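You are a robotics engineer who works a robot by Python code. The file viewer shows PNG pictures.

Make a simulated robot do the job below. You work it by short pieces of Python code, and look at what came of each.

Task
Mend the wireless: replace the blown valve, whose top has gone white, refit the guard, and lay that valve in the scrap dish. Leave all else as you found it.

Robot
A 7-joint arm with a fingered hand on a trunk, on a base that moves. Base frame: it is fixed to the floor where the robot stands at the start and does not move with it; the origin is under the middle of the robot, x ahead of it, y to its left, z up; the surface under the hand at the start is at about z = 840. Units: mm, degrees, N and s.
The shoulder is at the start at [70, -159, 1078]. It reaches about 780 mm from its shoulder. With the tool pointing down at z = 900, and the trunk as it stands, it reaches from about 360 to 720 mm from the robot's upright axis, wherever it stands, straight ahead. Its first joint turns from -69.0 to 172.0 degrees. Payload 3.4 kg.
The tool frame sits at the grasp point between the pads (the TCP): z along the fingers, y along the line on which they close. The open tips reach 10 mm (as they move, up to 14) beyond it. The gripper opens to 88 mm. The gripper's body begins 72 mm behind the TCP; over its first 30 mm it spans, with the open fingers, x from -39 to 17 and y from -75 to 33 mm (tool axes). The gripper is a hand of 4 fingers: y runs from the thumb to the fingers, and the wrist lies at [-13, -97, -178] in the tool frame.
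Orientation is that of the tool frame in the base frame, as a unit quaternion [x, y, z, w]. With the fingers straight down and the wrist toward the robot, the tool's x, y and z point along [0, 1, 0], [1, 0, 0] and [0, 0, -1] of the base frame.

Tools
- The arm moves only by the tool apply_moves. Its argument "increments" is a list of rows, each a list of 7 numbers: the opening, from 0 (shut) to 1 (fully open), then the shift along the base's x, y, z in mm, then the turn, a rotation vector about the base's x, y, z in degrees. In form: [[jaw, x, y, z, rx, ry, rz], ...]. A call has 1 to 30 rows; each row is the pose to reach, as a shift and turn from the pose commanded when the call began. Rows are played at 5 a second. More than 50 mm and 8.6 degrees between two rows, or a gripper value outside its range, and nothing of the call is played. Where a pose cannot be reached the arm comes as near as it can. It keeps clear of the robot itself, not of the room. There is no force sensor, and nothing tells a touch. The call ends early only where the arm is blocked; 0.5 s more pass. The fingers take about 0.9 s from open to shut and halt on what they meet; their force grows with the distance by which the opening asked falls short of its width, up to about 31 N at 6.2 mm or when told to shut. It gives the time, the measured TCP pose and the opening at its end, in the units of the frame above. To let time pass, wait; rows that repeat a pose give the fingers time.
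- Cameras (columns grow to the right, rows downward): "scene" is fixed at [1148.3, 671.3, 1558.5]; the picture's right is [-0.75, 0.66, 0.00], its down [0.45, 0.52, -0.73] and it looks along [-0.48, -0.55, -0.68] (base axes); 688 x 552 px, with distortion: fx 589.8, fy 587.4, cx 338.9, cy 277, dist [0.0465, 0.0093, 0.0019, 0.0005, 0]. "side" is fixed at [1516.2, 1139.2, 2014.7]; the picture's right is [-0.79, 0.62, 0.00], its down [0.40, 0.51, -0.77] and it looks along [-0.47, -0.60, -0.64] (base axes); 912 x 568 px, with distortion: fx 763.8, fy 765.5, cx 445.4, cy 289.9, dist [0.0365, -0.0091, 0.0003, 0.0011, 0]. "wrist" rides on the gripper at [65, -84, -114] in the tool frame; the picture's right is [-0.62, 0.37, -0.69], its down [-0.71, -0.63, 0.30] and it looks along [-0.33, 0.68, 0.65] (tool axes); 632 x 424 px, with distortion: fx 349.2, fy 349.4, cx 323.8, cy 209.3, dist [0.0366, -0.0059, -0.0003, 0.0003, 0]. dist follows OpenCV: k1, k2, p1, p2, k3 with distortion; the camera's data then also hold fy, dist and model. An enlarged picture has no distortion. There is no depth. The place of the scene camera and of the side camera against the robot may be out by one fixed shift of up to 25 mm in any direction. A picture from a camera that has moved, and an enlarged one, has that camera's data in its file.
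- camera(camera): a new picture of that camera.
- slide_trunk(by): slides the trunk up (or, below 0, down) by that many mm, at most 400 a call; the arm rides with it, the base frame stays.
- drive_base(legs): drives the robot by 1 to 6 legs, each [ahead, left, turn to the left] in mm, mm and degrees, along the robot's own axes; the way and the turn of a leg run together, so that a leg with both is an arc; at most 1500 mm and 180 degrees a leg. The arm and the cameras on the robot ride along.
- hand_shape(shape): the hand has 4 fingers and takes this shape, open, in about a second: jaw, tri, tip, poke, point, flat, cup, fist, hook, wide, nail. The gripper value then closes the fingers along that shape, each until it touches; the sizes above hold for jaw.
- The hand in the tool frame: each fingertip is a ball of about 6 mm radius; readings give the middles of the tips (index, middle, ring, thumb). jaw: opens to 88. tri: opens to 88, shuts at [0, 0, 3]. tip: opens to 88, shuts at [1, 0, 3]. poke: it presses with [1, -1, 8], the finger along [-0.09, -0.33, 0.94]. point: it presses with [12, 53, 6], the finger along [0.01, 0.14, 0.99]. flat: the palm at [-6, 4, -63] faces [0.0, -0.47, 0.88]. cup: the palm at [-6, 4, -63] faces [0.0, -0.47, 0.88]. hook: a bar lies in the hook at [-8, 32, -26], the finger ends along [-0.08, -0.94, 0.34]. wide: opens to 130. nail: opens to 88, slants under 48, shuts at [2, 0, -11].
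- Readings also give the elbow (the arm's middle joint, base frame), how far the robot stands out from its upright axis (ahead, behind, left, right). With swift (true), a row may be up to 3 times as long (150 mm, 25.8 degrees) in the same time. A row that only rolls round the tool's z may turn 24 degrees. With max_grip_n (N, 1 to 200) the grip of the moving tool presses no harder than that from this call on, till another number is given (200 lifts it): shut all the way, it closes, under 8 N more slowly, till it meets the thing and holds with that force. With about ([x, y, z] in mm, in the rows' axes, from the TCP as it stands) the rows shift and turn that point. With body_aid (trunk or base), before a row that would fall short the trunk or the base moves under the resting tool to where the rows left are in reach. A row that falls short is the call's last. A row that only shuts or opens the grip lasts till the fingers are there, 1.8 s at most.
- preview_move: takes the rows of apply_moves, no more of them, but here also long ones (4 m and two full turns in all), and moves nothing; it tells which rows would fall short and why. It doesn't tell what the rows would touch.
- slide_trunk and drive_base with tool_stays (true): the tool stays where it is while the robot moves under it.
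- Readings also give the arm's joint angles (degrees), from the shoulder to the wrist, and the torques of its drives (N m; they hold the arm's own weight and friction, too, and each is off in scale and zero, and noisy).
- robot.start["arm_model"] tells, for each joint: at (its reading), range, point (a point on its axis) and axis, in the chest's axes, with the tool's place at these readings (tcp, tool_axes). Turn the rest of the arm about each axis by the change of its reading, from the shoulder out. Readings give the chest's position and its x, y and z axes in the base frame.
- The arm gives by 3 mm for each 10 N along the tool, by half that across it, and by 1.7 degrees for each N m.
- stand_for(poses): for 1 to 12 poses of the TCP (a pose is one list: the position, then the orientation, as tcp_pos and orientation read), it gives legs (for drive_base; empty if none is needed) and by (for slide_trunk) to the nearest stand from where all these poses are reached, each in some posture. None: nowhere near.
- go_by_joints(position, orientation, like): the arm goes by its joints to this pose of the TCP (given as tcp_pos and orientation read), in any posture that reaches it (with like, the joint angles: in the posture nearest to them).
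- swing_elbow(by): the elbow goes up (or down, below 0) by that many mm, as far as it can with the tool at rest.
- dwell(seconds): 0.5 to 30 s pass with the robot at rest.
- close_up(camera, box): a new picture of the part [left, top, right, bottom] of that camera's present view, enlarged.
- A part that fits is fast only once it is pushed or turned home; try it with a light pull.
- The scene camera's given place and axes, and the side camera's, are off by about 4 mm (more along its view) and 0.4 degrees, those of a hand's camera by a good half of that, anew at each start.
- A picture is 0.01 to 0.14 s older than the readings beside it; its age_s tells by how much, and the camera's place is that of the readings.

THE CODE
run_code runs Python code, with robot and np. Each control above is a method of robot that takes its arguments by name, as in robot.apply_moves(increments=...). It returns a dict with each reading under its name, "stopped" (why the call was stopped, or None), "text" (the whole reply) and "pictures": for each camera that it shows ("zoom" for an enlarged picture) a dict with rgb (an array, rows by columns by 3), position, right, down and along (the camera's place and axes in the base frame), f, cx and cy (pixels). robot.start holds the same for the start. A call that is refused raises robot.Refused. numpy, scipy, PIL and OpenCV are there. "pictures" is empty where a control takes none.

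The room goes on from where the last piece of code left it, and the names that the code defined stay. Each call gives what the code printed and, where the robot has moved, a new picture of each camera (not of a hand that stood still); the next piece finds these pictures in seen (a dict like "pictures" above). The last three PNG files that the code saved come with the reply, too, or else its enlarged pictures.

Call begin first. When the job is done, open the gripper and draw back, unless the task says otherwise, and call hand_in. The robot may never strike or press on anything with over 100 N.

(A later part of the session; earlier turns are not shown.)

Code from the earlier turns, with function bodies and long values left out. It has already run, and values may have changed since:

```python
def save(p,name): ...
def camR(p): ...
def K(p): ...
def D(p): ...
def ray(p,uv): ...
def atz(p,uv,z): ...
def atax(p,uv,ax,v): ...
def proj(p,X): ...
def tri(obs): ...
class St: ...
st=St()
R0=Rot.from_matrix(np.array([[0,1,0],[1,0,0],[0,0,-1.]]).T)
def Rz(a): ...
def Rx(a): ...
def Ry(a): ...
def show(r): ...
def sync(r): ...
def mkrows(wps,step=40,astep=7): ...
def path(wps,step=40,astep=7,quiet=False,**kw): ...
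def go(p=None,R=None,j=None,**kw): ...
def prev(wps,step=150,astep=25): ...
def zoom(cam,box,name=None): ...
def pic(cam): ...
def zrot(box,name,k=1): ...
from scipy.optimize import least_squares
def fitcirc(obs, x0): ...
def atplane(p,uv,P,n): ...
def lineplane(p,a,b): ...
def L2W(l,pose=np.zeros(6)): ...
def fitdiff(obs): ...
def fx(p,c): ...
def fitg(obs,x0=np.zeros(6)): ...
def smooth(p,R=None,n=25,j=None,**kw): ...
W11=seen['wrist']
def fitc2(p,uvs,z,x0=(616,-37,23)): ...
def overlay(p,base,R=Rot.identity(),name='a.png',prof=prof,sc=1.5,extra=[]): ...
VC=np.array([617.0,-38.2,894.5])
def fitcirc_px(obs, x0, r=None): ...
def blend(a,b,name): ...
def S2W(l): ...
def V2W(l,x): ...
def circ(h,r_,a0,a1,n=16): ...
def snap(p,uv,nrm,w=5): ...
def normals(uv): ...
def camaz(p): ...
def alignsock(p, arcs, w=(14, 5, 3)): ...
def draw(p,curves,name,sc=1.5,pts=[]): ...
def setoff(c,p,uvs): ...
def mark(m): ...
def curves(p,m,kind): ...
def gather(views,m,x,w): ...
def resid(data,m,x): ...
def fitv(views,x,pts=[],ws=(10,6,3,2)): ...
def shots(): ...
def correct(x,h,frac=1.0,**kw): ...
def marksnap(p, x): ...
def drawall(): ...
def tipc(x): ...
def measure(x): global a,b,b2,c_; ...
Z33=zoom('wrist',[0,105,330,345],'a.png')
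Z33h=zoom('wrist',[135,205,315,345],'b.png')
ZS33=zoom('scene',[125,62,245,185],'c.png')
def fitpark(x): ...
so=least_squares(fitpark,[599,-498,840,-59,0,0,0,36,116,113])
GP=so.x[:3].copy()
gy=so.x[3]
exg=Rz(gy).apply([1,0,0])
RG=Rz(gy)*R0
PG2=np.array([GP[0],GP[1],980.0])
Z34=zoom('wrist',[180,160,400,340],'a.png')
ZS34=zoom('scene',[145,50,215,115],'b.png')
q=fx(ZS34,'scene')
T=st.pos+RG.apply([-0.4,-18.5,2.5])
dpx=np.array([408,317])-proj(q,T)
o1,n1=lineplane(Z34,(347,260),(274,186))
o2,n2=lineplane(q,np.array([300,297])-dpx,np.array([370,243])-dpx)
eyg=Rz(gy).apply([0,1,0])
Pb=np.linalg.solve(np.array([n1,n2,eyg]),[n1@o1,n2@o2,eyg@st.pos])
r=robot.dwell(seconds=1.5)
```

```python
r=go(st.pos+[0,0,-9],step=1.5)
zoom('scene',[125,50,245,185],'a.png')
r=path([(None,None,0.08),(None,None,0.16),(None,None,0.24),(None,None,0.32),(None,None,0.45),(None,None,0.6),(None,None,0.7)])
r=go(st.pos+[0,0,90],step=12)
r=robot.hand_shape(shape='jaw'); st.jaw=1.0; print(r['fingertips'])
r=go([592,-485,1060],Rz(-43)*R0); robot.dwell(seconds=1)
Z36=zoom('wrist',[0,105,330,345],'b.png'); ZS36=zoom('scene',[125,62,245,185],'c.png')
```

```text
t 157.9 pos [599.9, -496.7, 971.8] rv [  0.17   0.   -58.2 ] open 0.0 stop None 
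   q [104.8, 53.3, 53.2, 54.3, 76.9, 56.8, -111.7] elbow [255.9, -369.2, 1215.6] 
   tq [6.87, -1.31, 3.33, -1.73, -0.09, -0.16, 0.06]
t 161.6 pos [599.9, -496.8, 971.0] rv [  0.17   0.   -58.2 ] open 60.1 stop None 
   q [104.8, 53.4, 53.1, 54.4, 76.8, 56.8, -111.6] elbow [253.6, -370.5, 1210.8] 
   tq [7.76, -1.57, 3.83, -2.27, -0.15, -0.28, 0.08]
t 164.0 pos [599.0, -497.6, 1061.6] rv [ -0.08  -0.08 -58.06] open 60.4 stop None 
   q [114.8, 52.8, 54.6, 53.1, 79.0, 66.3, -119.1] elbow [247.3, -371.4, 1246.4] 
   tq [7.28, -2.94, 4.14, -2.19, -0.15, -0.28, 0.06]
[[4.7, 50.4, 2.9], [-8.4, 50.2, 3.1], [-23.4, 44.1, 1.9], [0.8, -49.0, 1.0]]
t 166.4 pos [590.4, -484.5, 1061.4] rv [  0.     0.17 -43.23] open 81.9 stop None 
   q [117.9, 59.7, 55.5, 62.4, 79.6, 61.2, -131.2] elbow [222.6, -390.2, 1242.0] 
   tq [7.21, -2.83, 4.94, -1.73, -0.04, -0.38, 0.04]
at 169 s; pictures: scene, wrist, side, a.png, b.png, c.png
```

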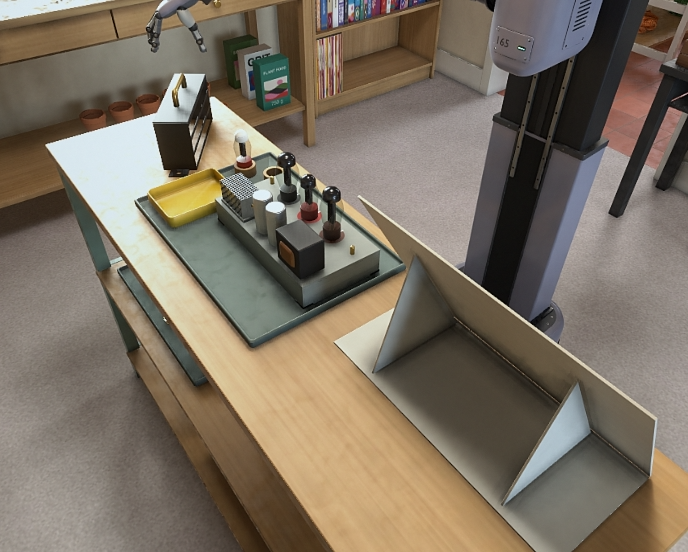

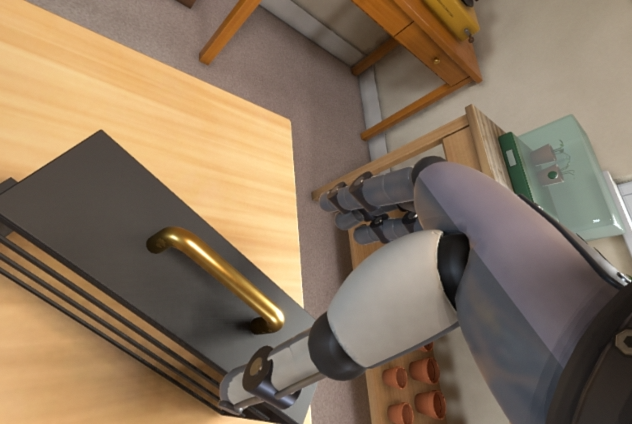

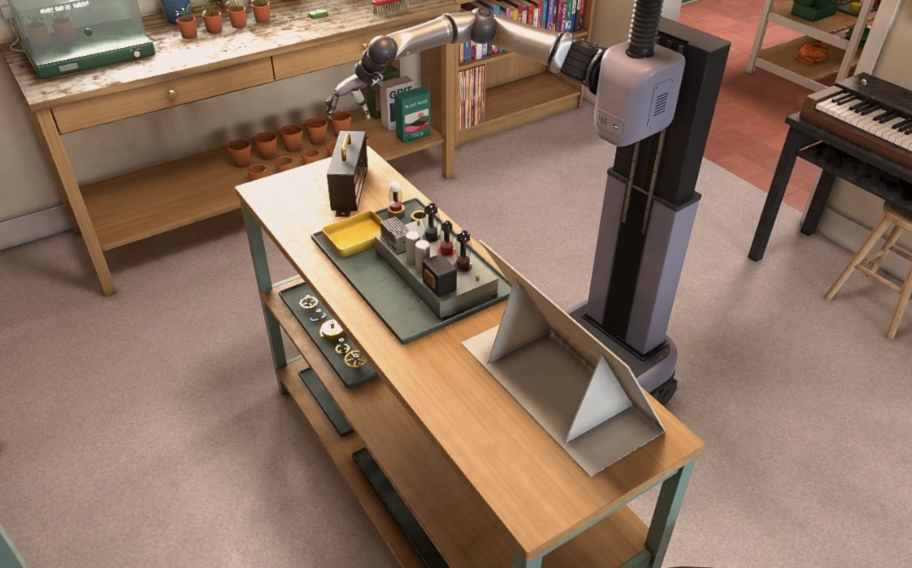

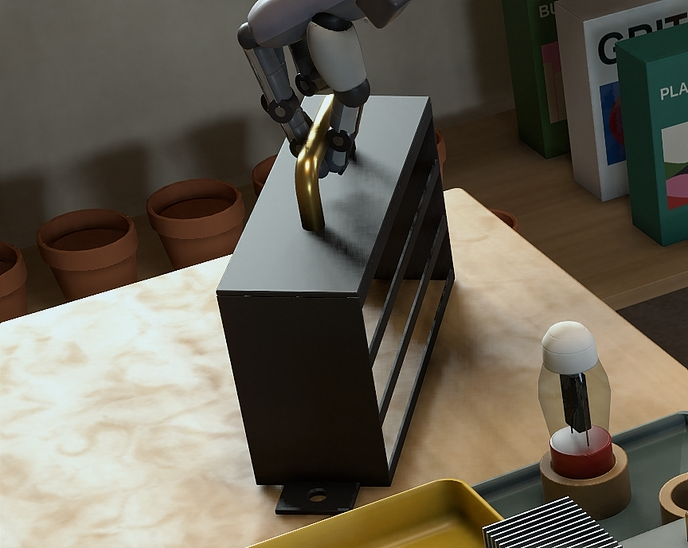

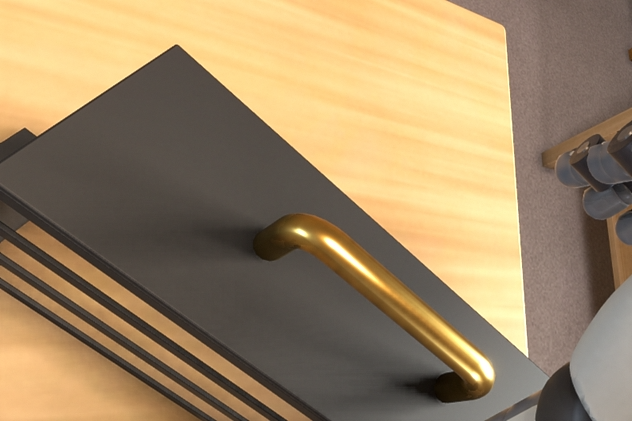

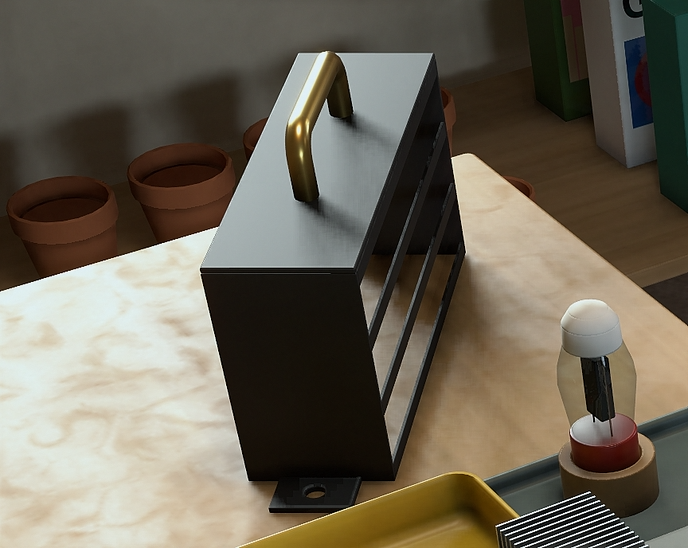

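```python
r=path([(None,None,0.8),(None,None,1.0),(None,None,1.0)],max_grip_n=25); print(r['fingertips'])
hw,hl,H=35.5,115.5,113.8
def fitpark(x):
    R=Rz(x[3]); P=lambda l:np.array(x[:3])+R.apply(l); q=fx(ZS36,'scene'); q['position']=q['position']+np.array([-1.1,0.3,0])
    out=[]
    for p,l,uv in [(Z36,(hw,hl,H),(177,44)),(Z36,(hw,-hl,H),(549,376)),(q,(hw,hl,H),(201,268)),(q,(-hw,hl,H),(355,268)),(q,(hw,-hl,H),(299,53)),(q,(-hw,-hl,H),(434,53)),(q,(-hw,hl,0),(395,481)),(q,(hw,hl,0),(249,480)),(q,(-hw,-hl,0),(466,255)),(Z36,(0,46,H),(270,244)),(Z36,(0,-46,H),(448,387))]:
        out+=list((proj(p,P(l))-uv)*np.linalg.norm(p['position']-P(l))/p['f'])
    return np.r_[out]
so=least_squares(fitpark,[599,-498,837,-40]); print(so.x,np.round(so.fun,1))
GP=so.x[:3].copy(); gy=so.x[3]
prev([([GP[0],GP[1],1000],Rz(gy)*R0,None),([GP[0],GP[1],945],None,None),([GP[0],GP[1],1100],None,None),([590,-300,1140],Rz(-25)*R0,None),([617,-32,1140],Rz(-5)*R0,None),([617,-32,1003],None,None)],step=60)
```

```text
t 176.8 pos [590.3, -484.8, 1061.3] rv [  0.08   0.08 -43.23] open 81.2 stop None 
   q [117.9, 59.7, 55.5, 62.3, 79.7, 61.2, -131.2] elbow [222.6, -390.2, 1242.0] 
   tq [7.08, -3.06, 4.91, -1.76, -0.11, -0.4, 0.1]
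[[4.6, 47.4, 3.3], [-8.4, 50.2, 3.1], [-22.7, 49.7, -1.0], [-0.6, -50.1, 0.8]]
[ 603.6  -498.61  835.81  -40.3 ] [-3.  -1.6 14.5 12.2 -0.4  2.5 -0.3  1.9 -2.5  1.7 -2.2  1.2 -0.   0.6  0.5  1.8 -2.5 -1.3 -3.2 -2.2 -2.2 -1.7]
every row is in reach
fingertips at the last pose, as now bent (base frame): [[665.0, -31.0, 1000.0], [666.0, -45.0, 1001.0], [665.0, -59.0, 1004.0], [567.0, -27.0, 1003.0]]
at 178 s; pictures: scene, wrist, side
```

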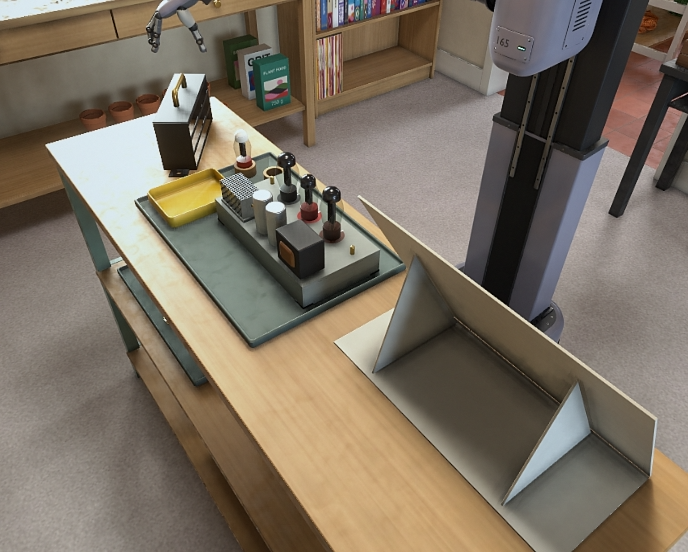

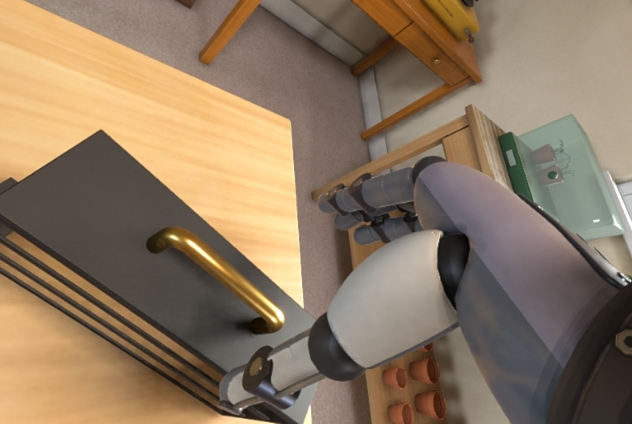

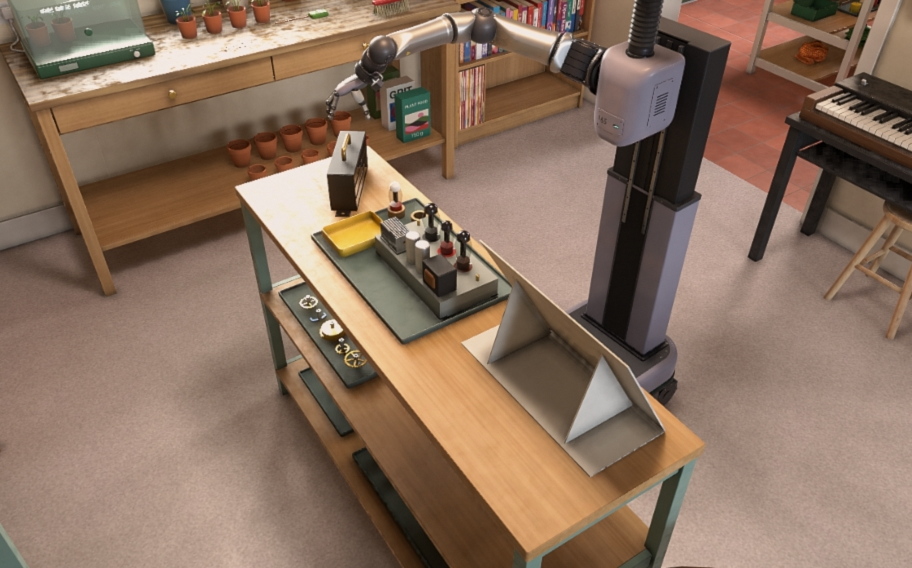

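```python
so=least_squares(lambda x:np.delete(fitpark(x),[2,3]),[599,-498,837,-40]); print(so.x,np.round(so.fun,1))
GP=so.x[:3].copy(); gy=so.x[3]; RG=Rz(gy)*R0
PG3=np.array([GP[0],GP[1],945.5])+Rz(gy).apply([0,3,0])
r=go(PG3+[0,0,22],RG,step=15); robot.dwell(seconds=0.8)
zoom('scene',[140,50,225,130],'a.png')
save(pic('wrist'),'b.png')
```

```text
[ 601.6  -500.16  835.87  -40.84] [ 0.5  0.6 -0.4  0.9 -0.5  0.7 -0.2  0.3 -0.1  0.1 -0.3 -0.6  0.5  0.1 -0.4 -2.5 -1.  -0.4 -0.8  0.7]
t 181.4 pos [602.8, -499.1, 967.0] rv [  0.08   0.25 -40.87] open 81.2 stop None 
   q [103.2, 57.5, 57.0, 55.1, 81.6, 48.1, -132.7] elbow [239.7, -381.3, 1210.6] 
   tq [7.28, -1.86, 4.08, -2.05, -0.11, -0.5, 0.12]
at 184 s; pictures: scene, wrist, side, a.png, b.png
```

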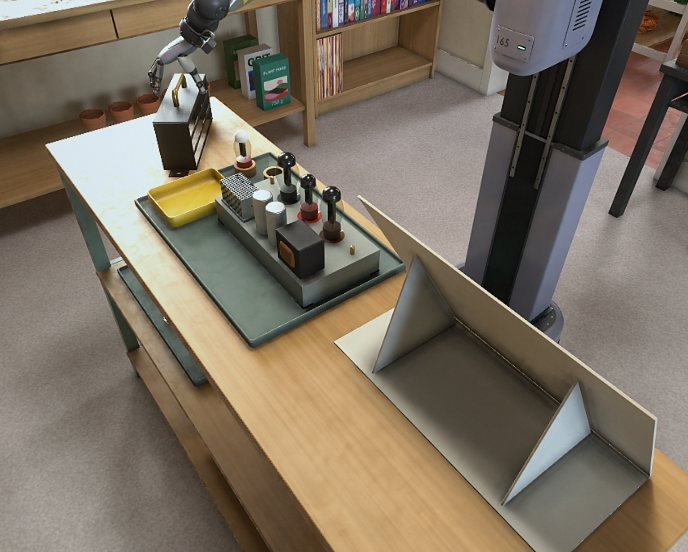

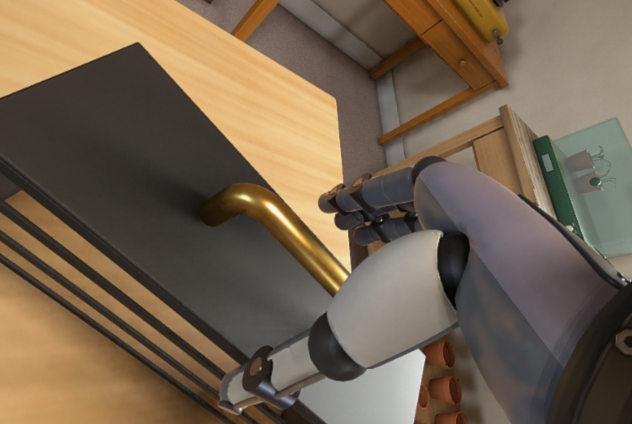

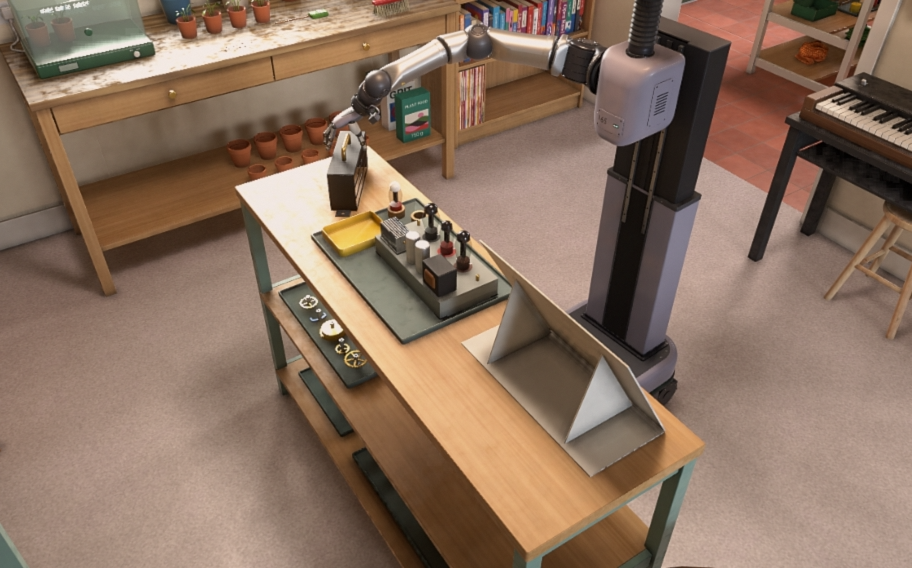

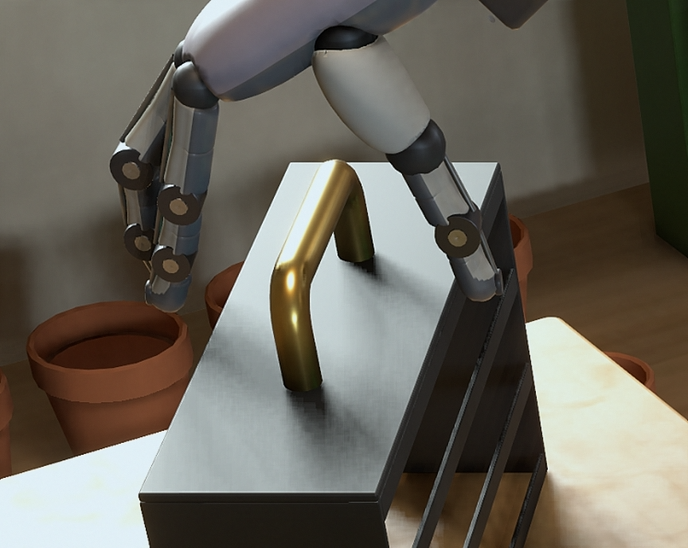

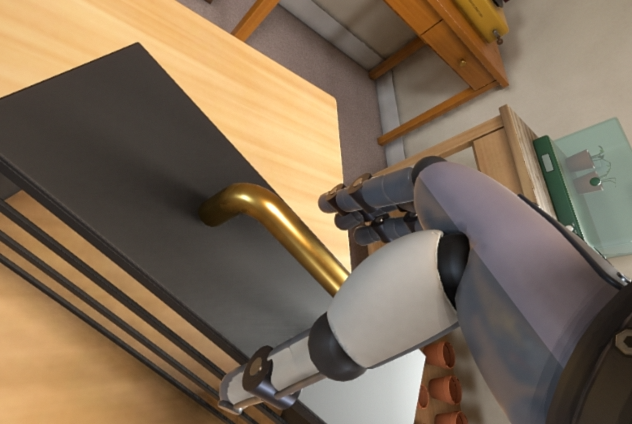

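```python
PG3[2]=946.0
r=go(PG3,step=4); robot.dwell(seconds=0.5)
zoom('scene',[140,50,225,130],'a.png')
r=go(j=0.86); print(r['fingertips'])
r=go(j=0.0,max_grip_n=18); print(r['fingertips']); r=robot.dwell(seconds=1.5); print(r['fingertips'],r['opening'],r['joint torques'])
zoom('scene',[140,50,225,130],'b.png');
```

```text
t 187.7 pos [604.0, -498.7, 947.4] rv [  0.     0.33 -40.87] open 81.2 stop None 
   q [100.2, 56.6, 56.6, 53.7, 82.0, 45.4, -131.8] elbow [242.1, -379.2, 1200.9] 
   tq [7.42, -1.06, 4.19, -1.95, -0.07, -0.47, 0.07]
t 190.8 pos [602.9, -498.9, 949.2] rv [  0.     0.   -40.82] open 75.0 stop None 
   q [100.4, 56.7, 56.6, 53.9, 81.8, 45.3, -131.8] elbow [244.4, -381.8, 1198.6] 
   tq [6.59, -0.66, 3.23, -1.61, -0.01, -0.24, 0.18]
[[5.1, 42.0, 3.8], [-8.3, 42.3, 3.5], [-22.4, 41.7, -0.2], [0.0, -37.2, 3.6]]
t 191.5 pos [604.0, -498.7, 949.1] rv [ -0.17  -0.5  -40.87] open 75.3 stop None 
   q [100.5, 56.8, 56.5, 54.1, 81.3, 44.9, -131.1] elbow [244.4, -381.8, 1198.6] 
   tq [6.18, -0.81, 2.72, -1.13, 0.17, 0.1, 0.07]
[[5.1, 42.0, 3.8], [-9.2, 39.8, 3.3], [-23.3, 40.4, 0.2], [-0.1, -38.9, 2.8]]
[[5.1, 42.0, 3.8], [-9.2, 39.8, 3.3], [-23.3, 40.4, 0.2], [-0.1, -38.9, 2.8]] 75.1 [6.04, -0.98, 2.97, -1.42, 0.22, 0.19, 0.04]
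at 193 s; pictures: scene, wrist, side, a.png, b.png
```

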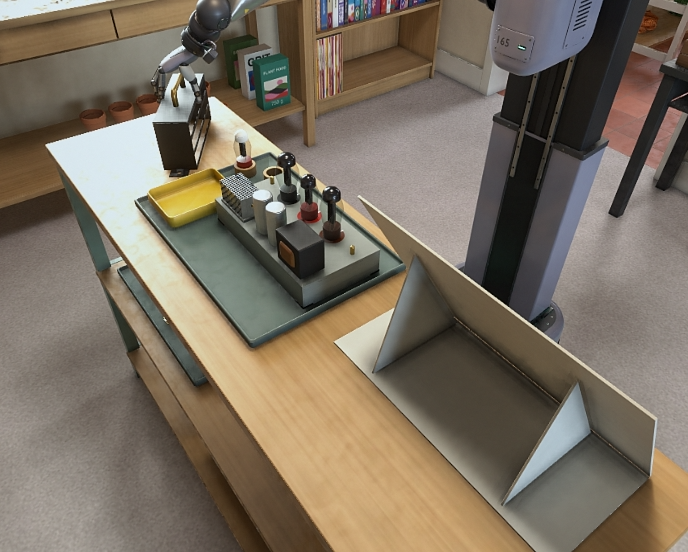

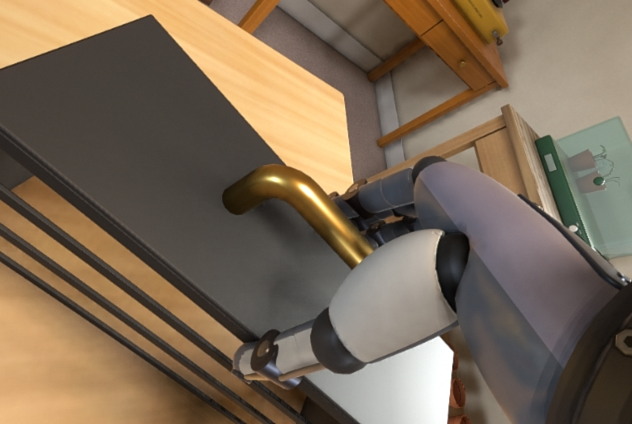

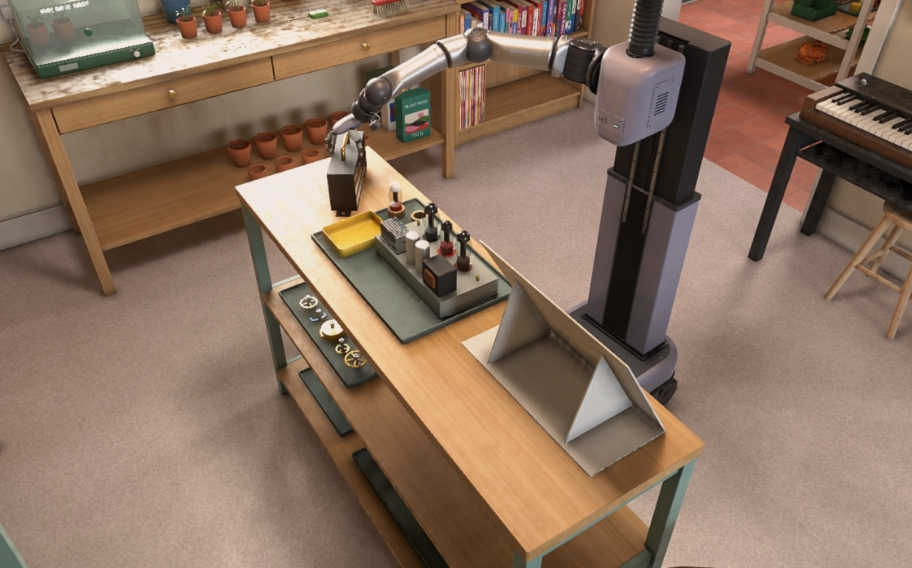

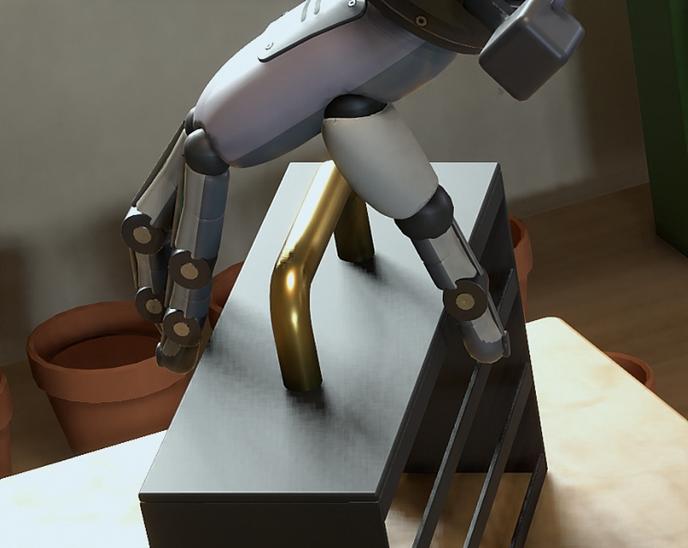

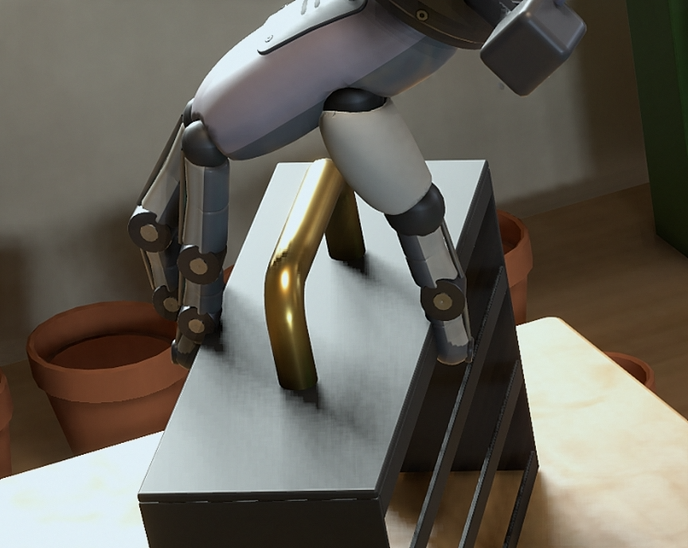

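```python
Wg0=pic('wrist')
r=go(PG3+[0,0,22],step=2); r=robot.dwell(seconds=1.0); print(r['fingertips'],r['opening'],r['joint torques'])
Wg1=pic('wrist'); zoom('scene',[125,50,245,185],'b.png')
r=robot.dwell(seconds=2.0); Wg2=pic('wrist'); blend(Wg0,Wg1,'a.png'); blend(Wg1,Wg2,'c.png')
```

```text
t 195.8 pos [603.1, -497.6, 968.2] rv [  0.08   0.41 -40.82] open 28.4 stop None 
   q [103.3, 57.3, 56.8, 54.9, 81.9, 48.2, -132.7] elbow [240.6, -379.6, 1206.4] 
   tq [7.62, -1.7, 4.32, -2.15, 0.0, -0.27, 0.04]
[[3.7, 9.4, 2.0], [-8.4, 7.9, 1.2], [-22.1, 17.1, -0.2], [1.3, 5.2, -3.2]] 9.2 [7.27, -1.67, 4.06, -1.99, -0.05, -0.29, 0.06]
at 199 s; pictures: scene, wrist, side, b.png, a.png, c.png
```

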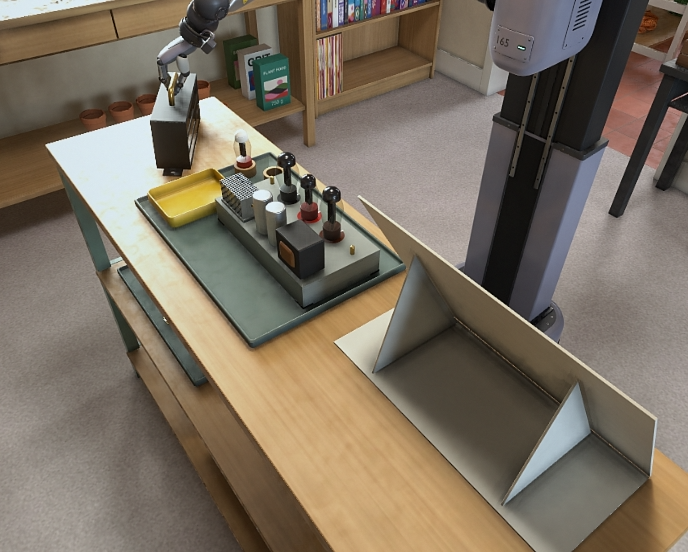

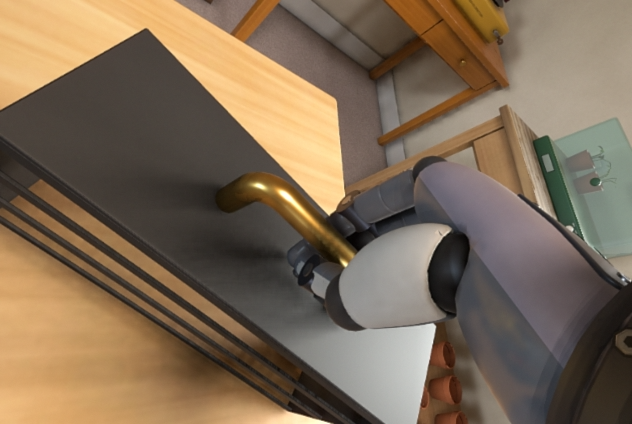

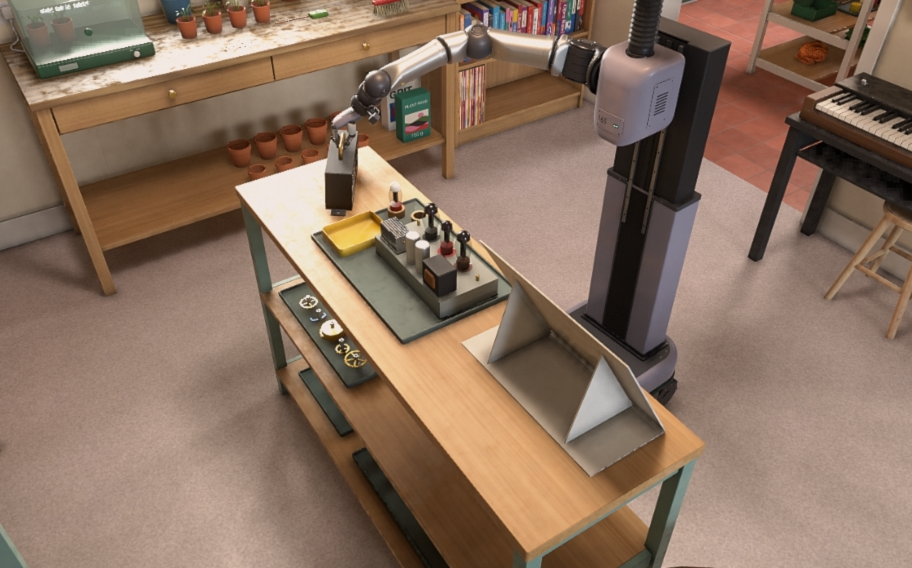

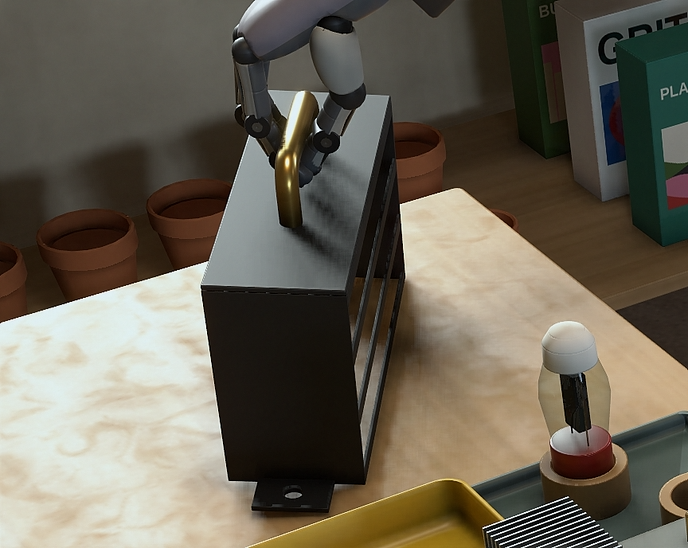

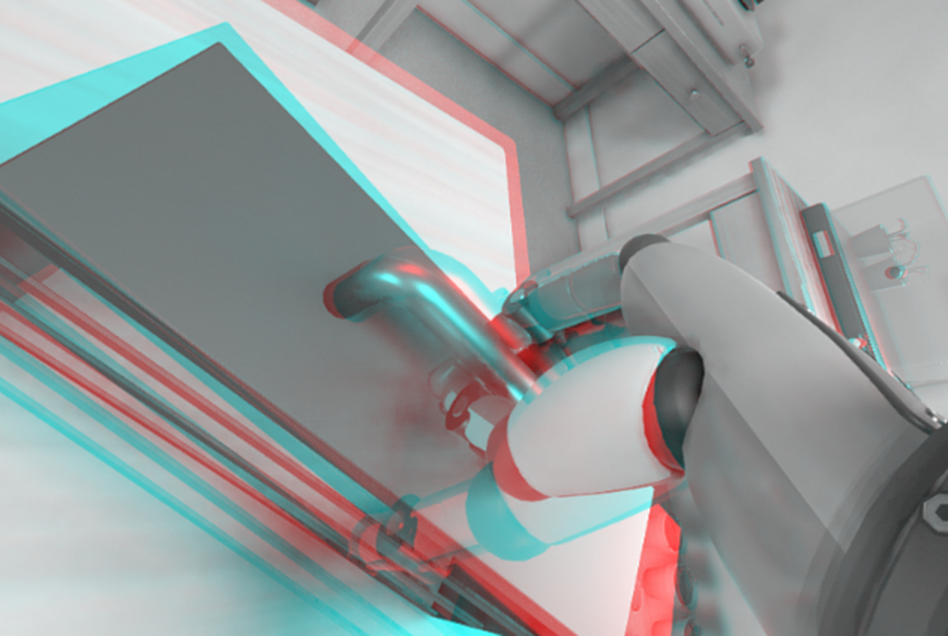

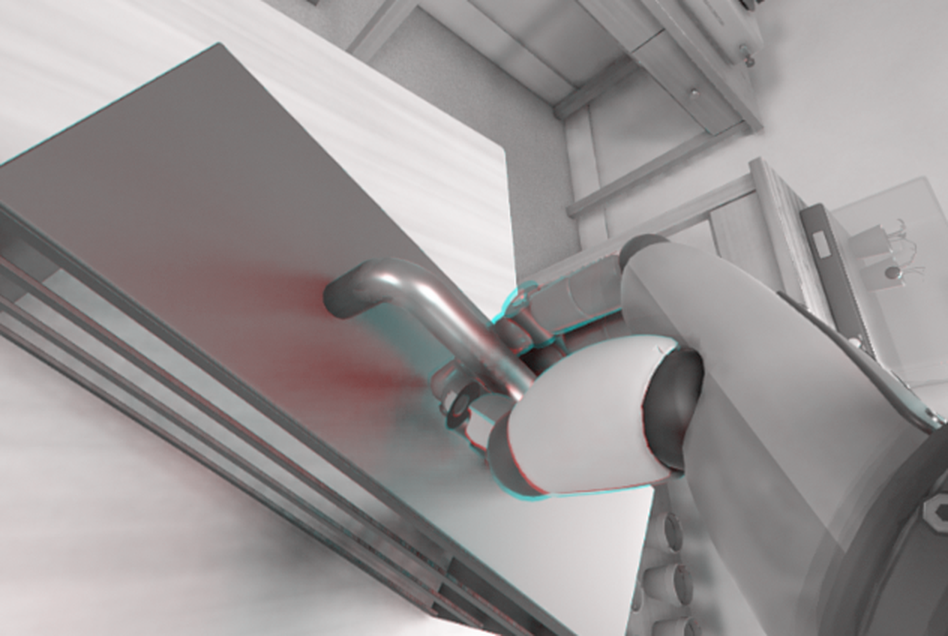

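```python
r=path([(None,None,0.1),(None,None,0.2),(None,None,0.35),(None,None,0.5),(None,None,0.65)],max_grip_n=200); print(r['fingertips'])
r=go(st.pos+[0,0,80],step=12); robot.dwell(seconds=1)
Z37=zoom('wrist',[0,80,330,345],'b.png'); ZS37=zoom('scene',[125,62,245,185],'c.png')
```

```text
t 201.8 pos [603.1, -497.6, 968.3] rv [  0.     0.33 -40.82] open 55.1 stop None 
   q [103.3, 57.4, 56.7, 55.1, 81.8, 48.1, -132.6] elbow [237.9, -376.8, 1206.3] 
   tq [7.42, -1.51, 4.25, -1.92, -0.07, -0.39, 0.09]
[[5.0, 33.5, 4.1], [-9.1, 34.2, 2.9], [-22.3, 35.3, 0.6], [-0.3, -34.6, 1.7]]
t 204.3 pos [604.9, -496.6, 1048.4] rv [  0.     0.33 -40.82] open 55.1 stop None 
   q [112.4, 57.1, 58.2, 54.4, 83.3, 57.6, -138.1] elbow [232.7, -380.9, 1236.6] 
   tq [7.15, -2.76, 4.57, -1.97, -0.01, -0.49, 0.05]
at 205 s; pictures: scene, wrist, side, b.png, c.png
```

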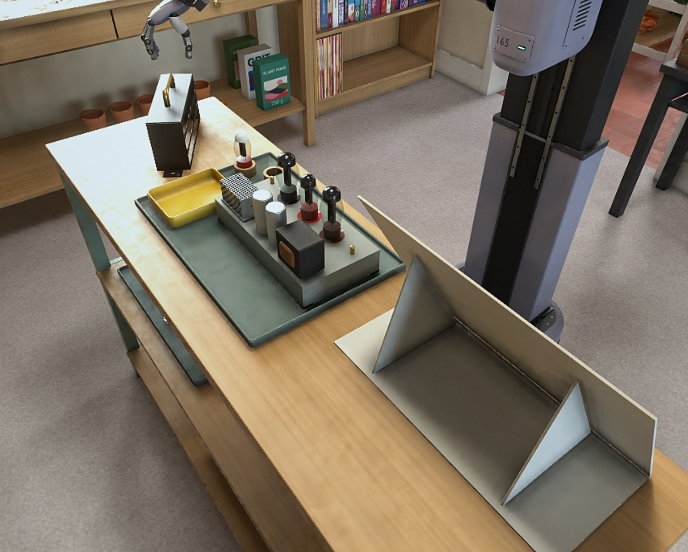

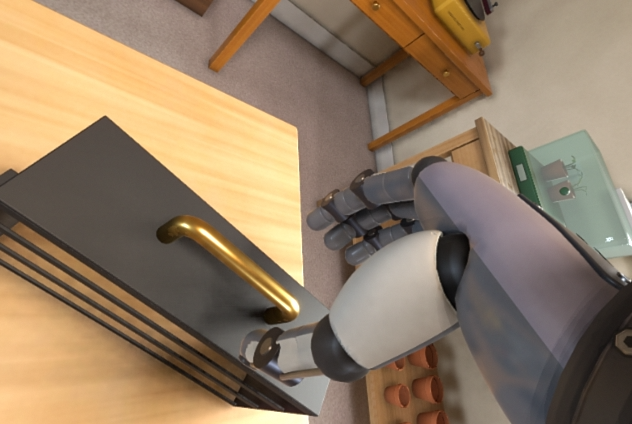

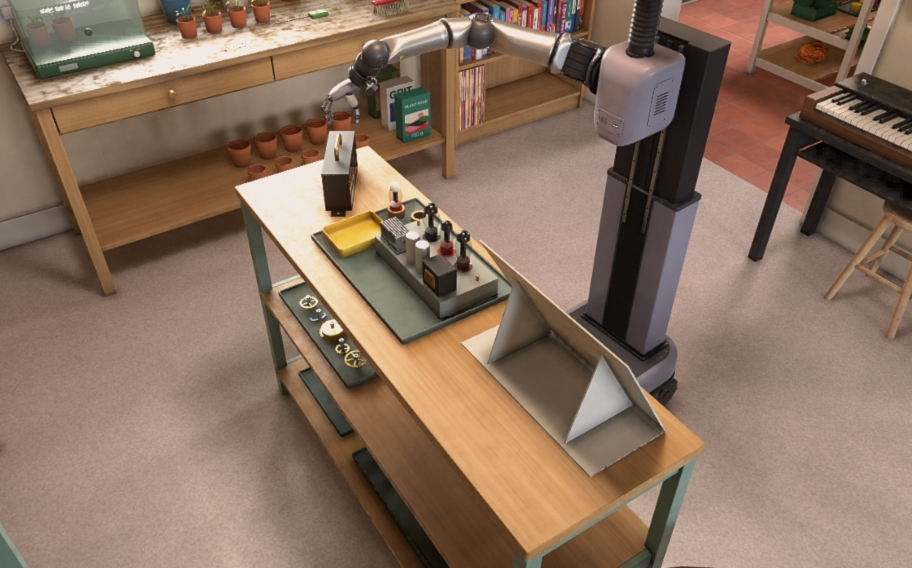

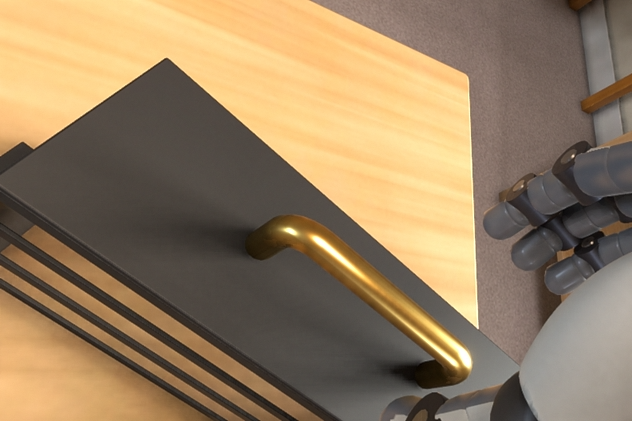

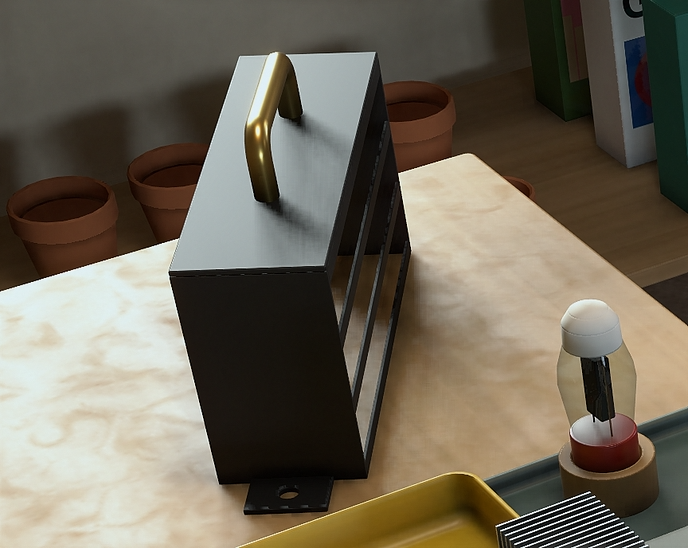

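```python
def fitpark(x):
    R=Rz(x[3]); P=lambda l:np.array(x[:3])+R.apply(l); q=fx(ZS37,'scene'); q['position']=q['position']+np.array([-1.1,0.3,0])
    out=[]
    for p,l,uv in [(Z37,(hw,hl,H),(167,58)),(seen['wrist'],(-hw,-hl,H),(318,416)),(q,(hw,hl,H),(169,271)),(q,(-hw,hl,H),(324,266)),(q,(hw,-hl,H),(239,56)),(q,(-hw,-hl,H),(376,52)),(q,(-hw,hl,0),(367,478)),(q,(hw,hl,0),(219,484)),(q,(-hw,-hl,0),(411,255)),(Z37,(0,46,H),(263,244)),(Z37,(0,-46,H),(429,374))]:
        out+=list((proj(p,P(l))-uv)*np.linalg.norm(p['position']-P(l))/p['f'])
    return np.r_[out]
so=least_squares(fitpark,[615,-510,837,-38]); print(so.x,np.round(so.fun,1))
GP=so.x[:3].copy(); gy=so.x[3]; RG=Rz(gy)*R0; exg=Rz(gy).apply([1,0,0])
q=fx(ZS37,'scene'); q['position']=q['position']+np.array([-1.1,0.3,0])
for uv in [(330,254),(420,327)]: print('bar',atplane(Z37,uv,GP,exg))
PG4=np.array([GP[0],GP[1],981.0])+Rz(gy).apply([0,5,0])
prev([(PG4+[0,0,30],RG,None),(PG4,None,None),(PG4+[0,0,40],None,None),([595,-480,1110],None,None),([590,-300,1172],Rz(-25)*R0,None)],step=40)
```

```text
[ 619.36 -513.97  835.99  -36.73] [ 0.6  0.1  0.2 -0.1 -0.5  1.2 -0.1  0.8 -0.1  0.4 -0.3  0.2 -0.6 -0.1  0.3 -0.1 -0.6 -3.1 -1.5  0.1 -0.8  1.3]
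bar [ 636.66 -490.79  978.89]
bar [ 609.62 -527.02  979.91]
every row is in reach
fingertips at the last pose, as now bent (base frame): [[624.0, -310.0, 1169.0], [617.0, -322.0, 1170.0], [612.0, -335.0, 1173.0], [558.0, -285.0, 1171.0]]
at 205 s; pictures: scene, wrist, side
```

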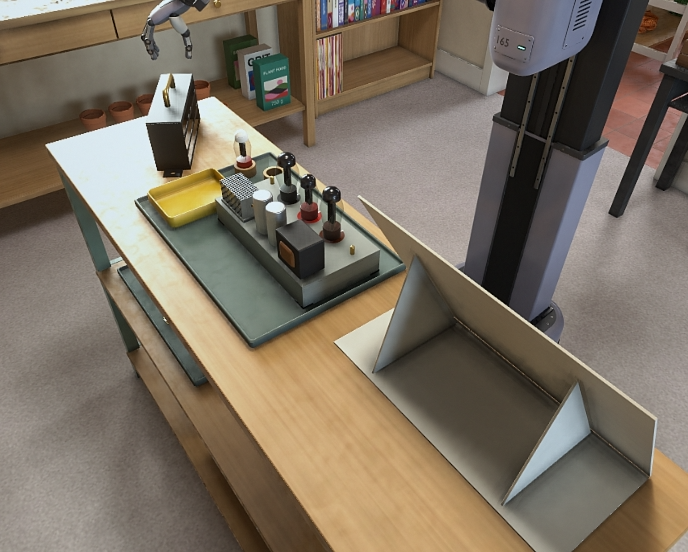

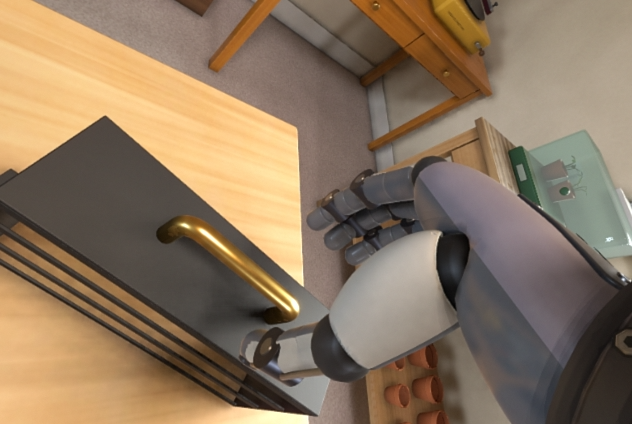

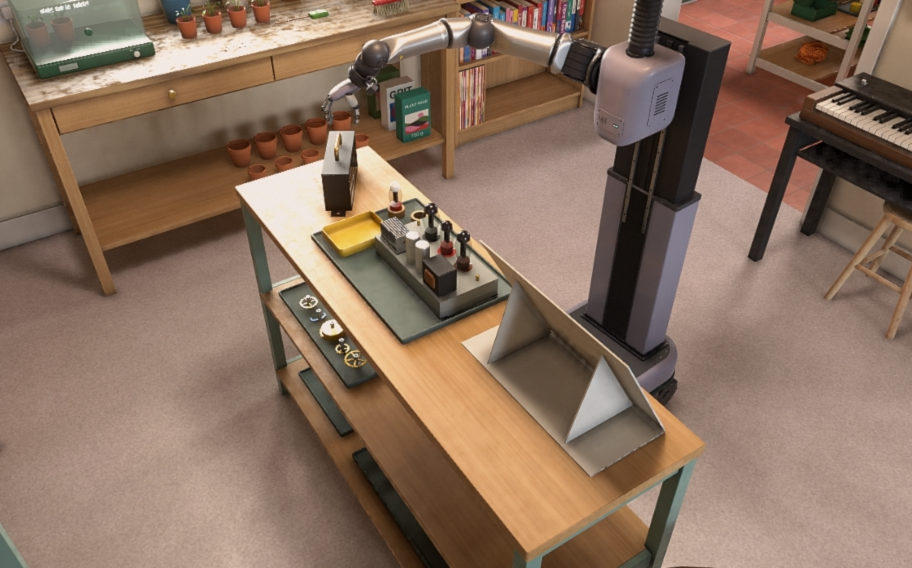

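```python
PG4[2]=979.5
r=go(PG4+[0,0,35],RG,0.45,step=20)
r=go(PG4,step=7); r=path([(None,None,0.25)]*2); robot.dwell(seconds=0.8)
BH=[140,55,200,115]
zoom('scene',BH,'a.png'); Wg0=pic('wrist')
r=go(j=0.16,max_grip_n=25); print(r['fingertips'])
r=go(j=0.12); print(r['fingertips'])
r=go(j=0.08); r=robot.dwell(seconds=1); print(r['fingertips'],r['opening'],r['joint torques'])
zoom('scene',BH,'b.png'); Wg1=pic('wrist'); blend(Wg0,Wg1,'c.png')
```

```text
t 206.4 pos [621.9, -509.4, 1013.8] rv [ -0.08   0.08 -36.77] open 34.4 stop None 
   q [103.2, 52.3, 61.2, 41.7, 91.1, 50.8, -149.7] elbow [258.9, -365.9, 1216.7] 
   tq [7.96, -1.5, 3.31, -1.67, -0.08, -0.55, 0.12]
t 207.8 pos [621.9, -509.4, 979.8] rv [ -0.08  -0.08 -36.77] open 39.5 stop None 
   q [99.0, 51.9, 60.9, 41.1, 91.6, 46.7, -148.5] elbow [261.1, -363.8, 1198.1] 
   tq [7.86, -0.57, 3.09, -1.84, -0.07, -0.52, 0.13]
t 209.4 pos [621.6, -509.7, 979.9] rv [ -0.08  -0.08 -36.77] open 19.8 stop None 
   q [99.0, 52.0, 60.9, 41.2, 91.6, 46.7, -148.5] elbow [261.1, -363.8, 1198.1] 
   tq [7.82, -1.28, 3.33, -2.11, -0.01, -0.43, 0.1]
t 210.9 pos [621.5, -509.6, 979.9] rv [ -0.08  -0.08 -36.77] open 13.0 stop None 
   q [99.0, 52.0, 60.9, 41.2, 91.6, 46.7, -148.5] elbow [261.1, -363.8, 1198.1] 
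   tq [8.01, -1.05, 3.35, -2.16, 0.01, -0.46, 0.07]
[[5.2, 12.8, 3.7], [-9.2, 12.5, 3.2], [-22.7, 13.2, -0.2], [-0.3, -14.1, 2.8]]
t 211.5 pos [621.4, -509.4, 979.9] rv [ -0.08  -0.08 -36.77] open 9.4 stop None 
   q [99.0, 52.0, 60.9, 41.2, 91.6, 46.7, -148.5] elbow [261.1, -363.8, 1198.1] 
   tq [8.19, -0.96, 3.39, -2.24, -0.01, -0.54, 0.06]
[[5.0, 11.1, 3.6], [-9.1, 12.4, 2.4], [-22.7, 10.9, -0.4], [-0.1, -12.4, 3.0]]
t 213.2 pos [621.8, -509.9, 979.9] rv [ -0.08   0.08 -36.77] open 4.2 stop None 
   q [99.2, 52.1, 60.9, 41.3, 91.5, 46.8, -148.4] elbow [260.0, -364.1, 1199.1] 
   tq [9.18, -0.97, 4.25, -2.33, -0.08, -0.8, 0.12]
[[4.8, 8.7, 3.9], [-8.9, 9.3, 2.7], [-23.0, 5.9, 0.9], [1.0, -9.2, 2.1]] 6.0 [9.19, -1.16, 4.01, -2.3, -0.08, -0.7, 0.09]
at 214 s; pictures: scene, wrist, side, a.png, b.png, c.png
```

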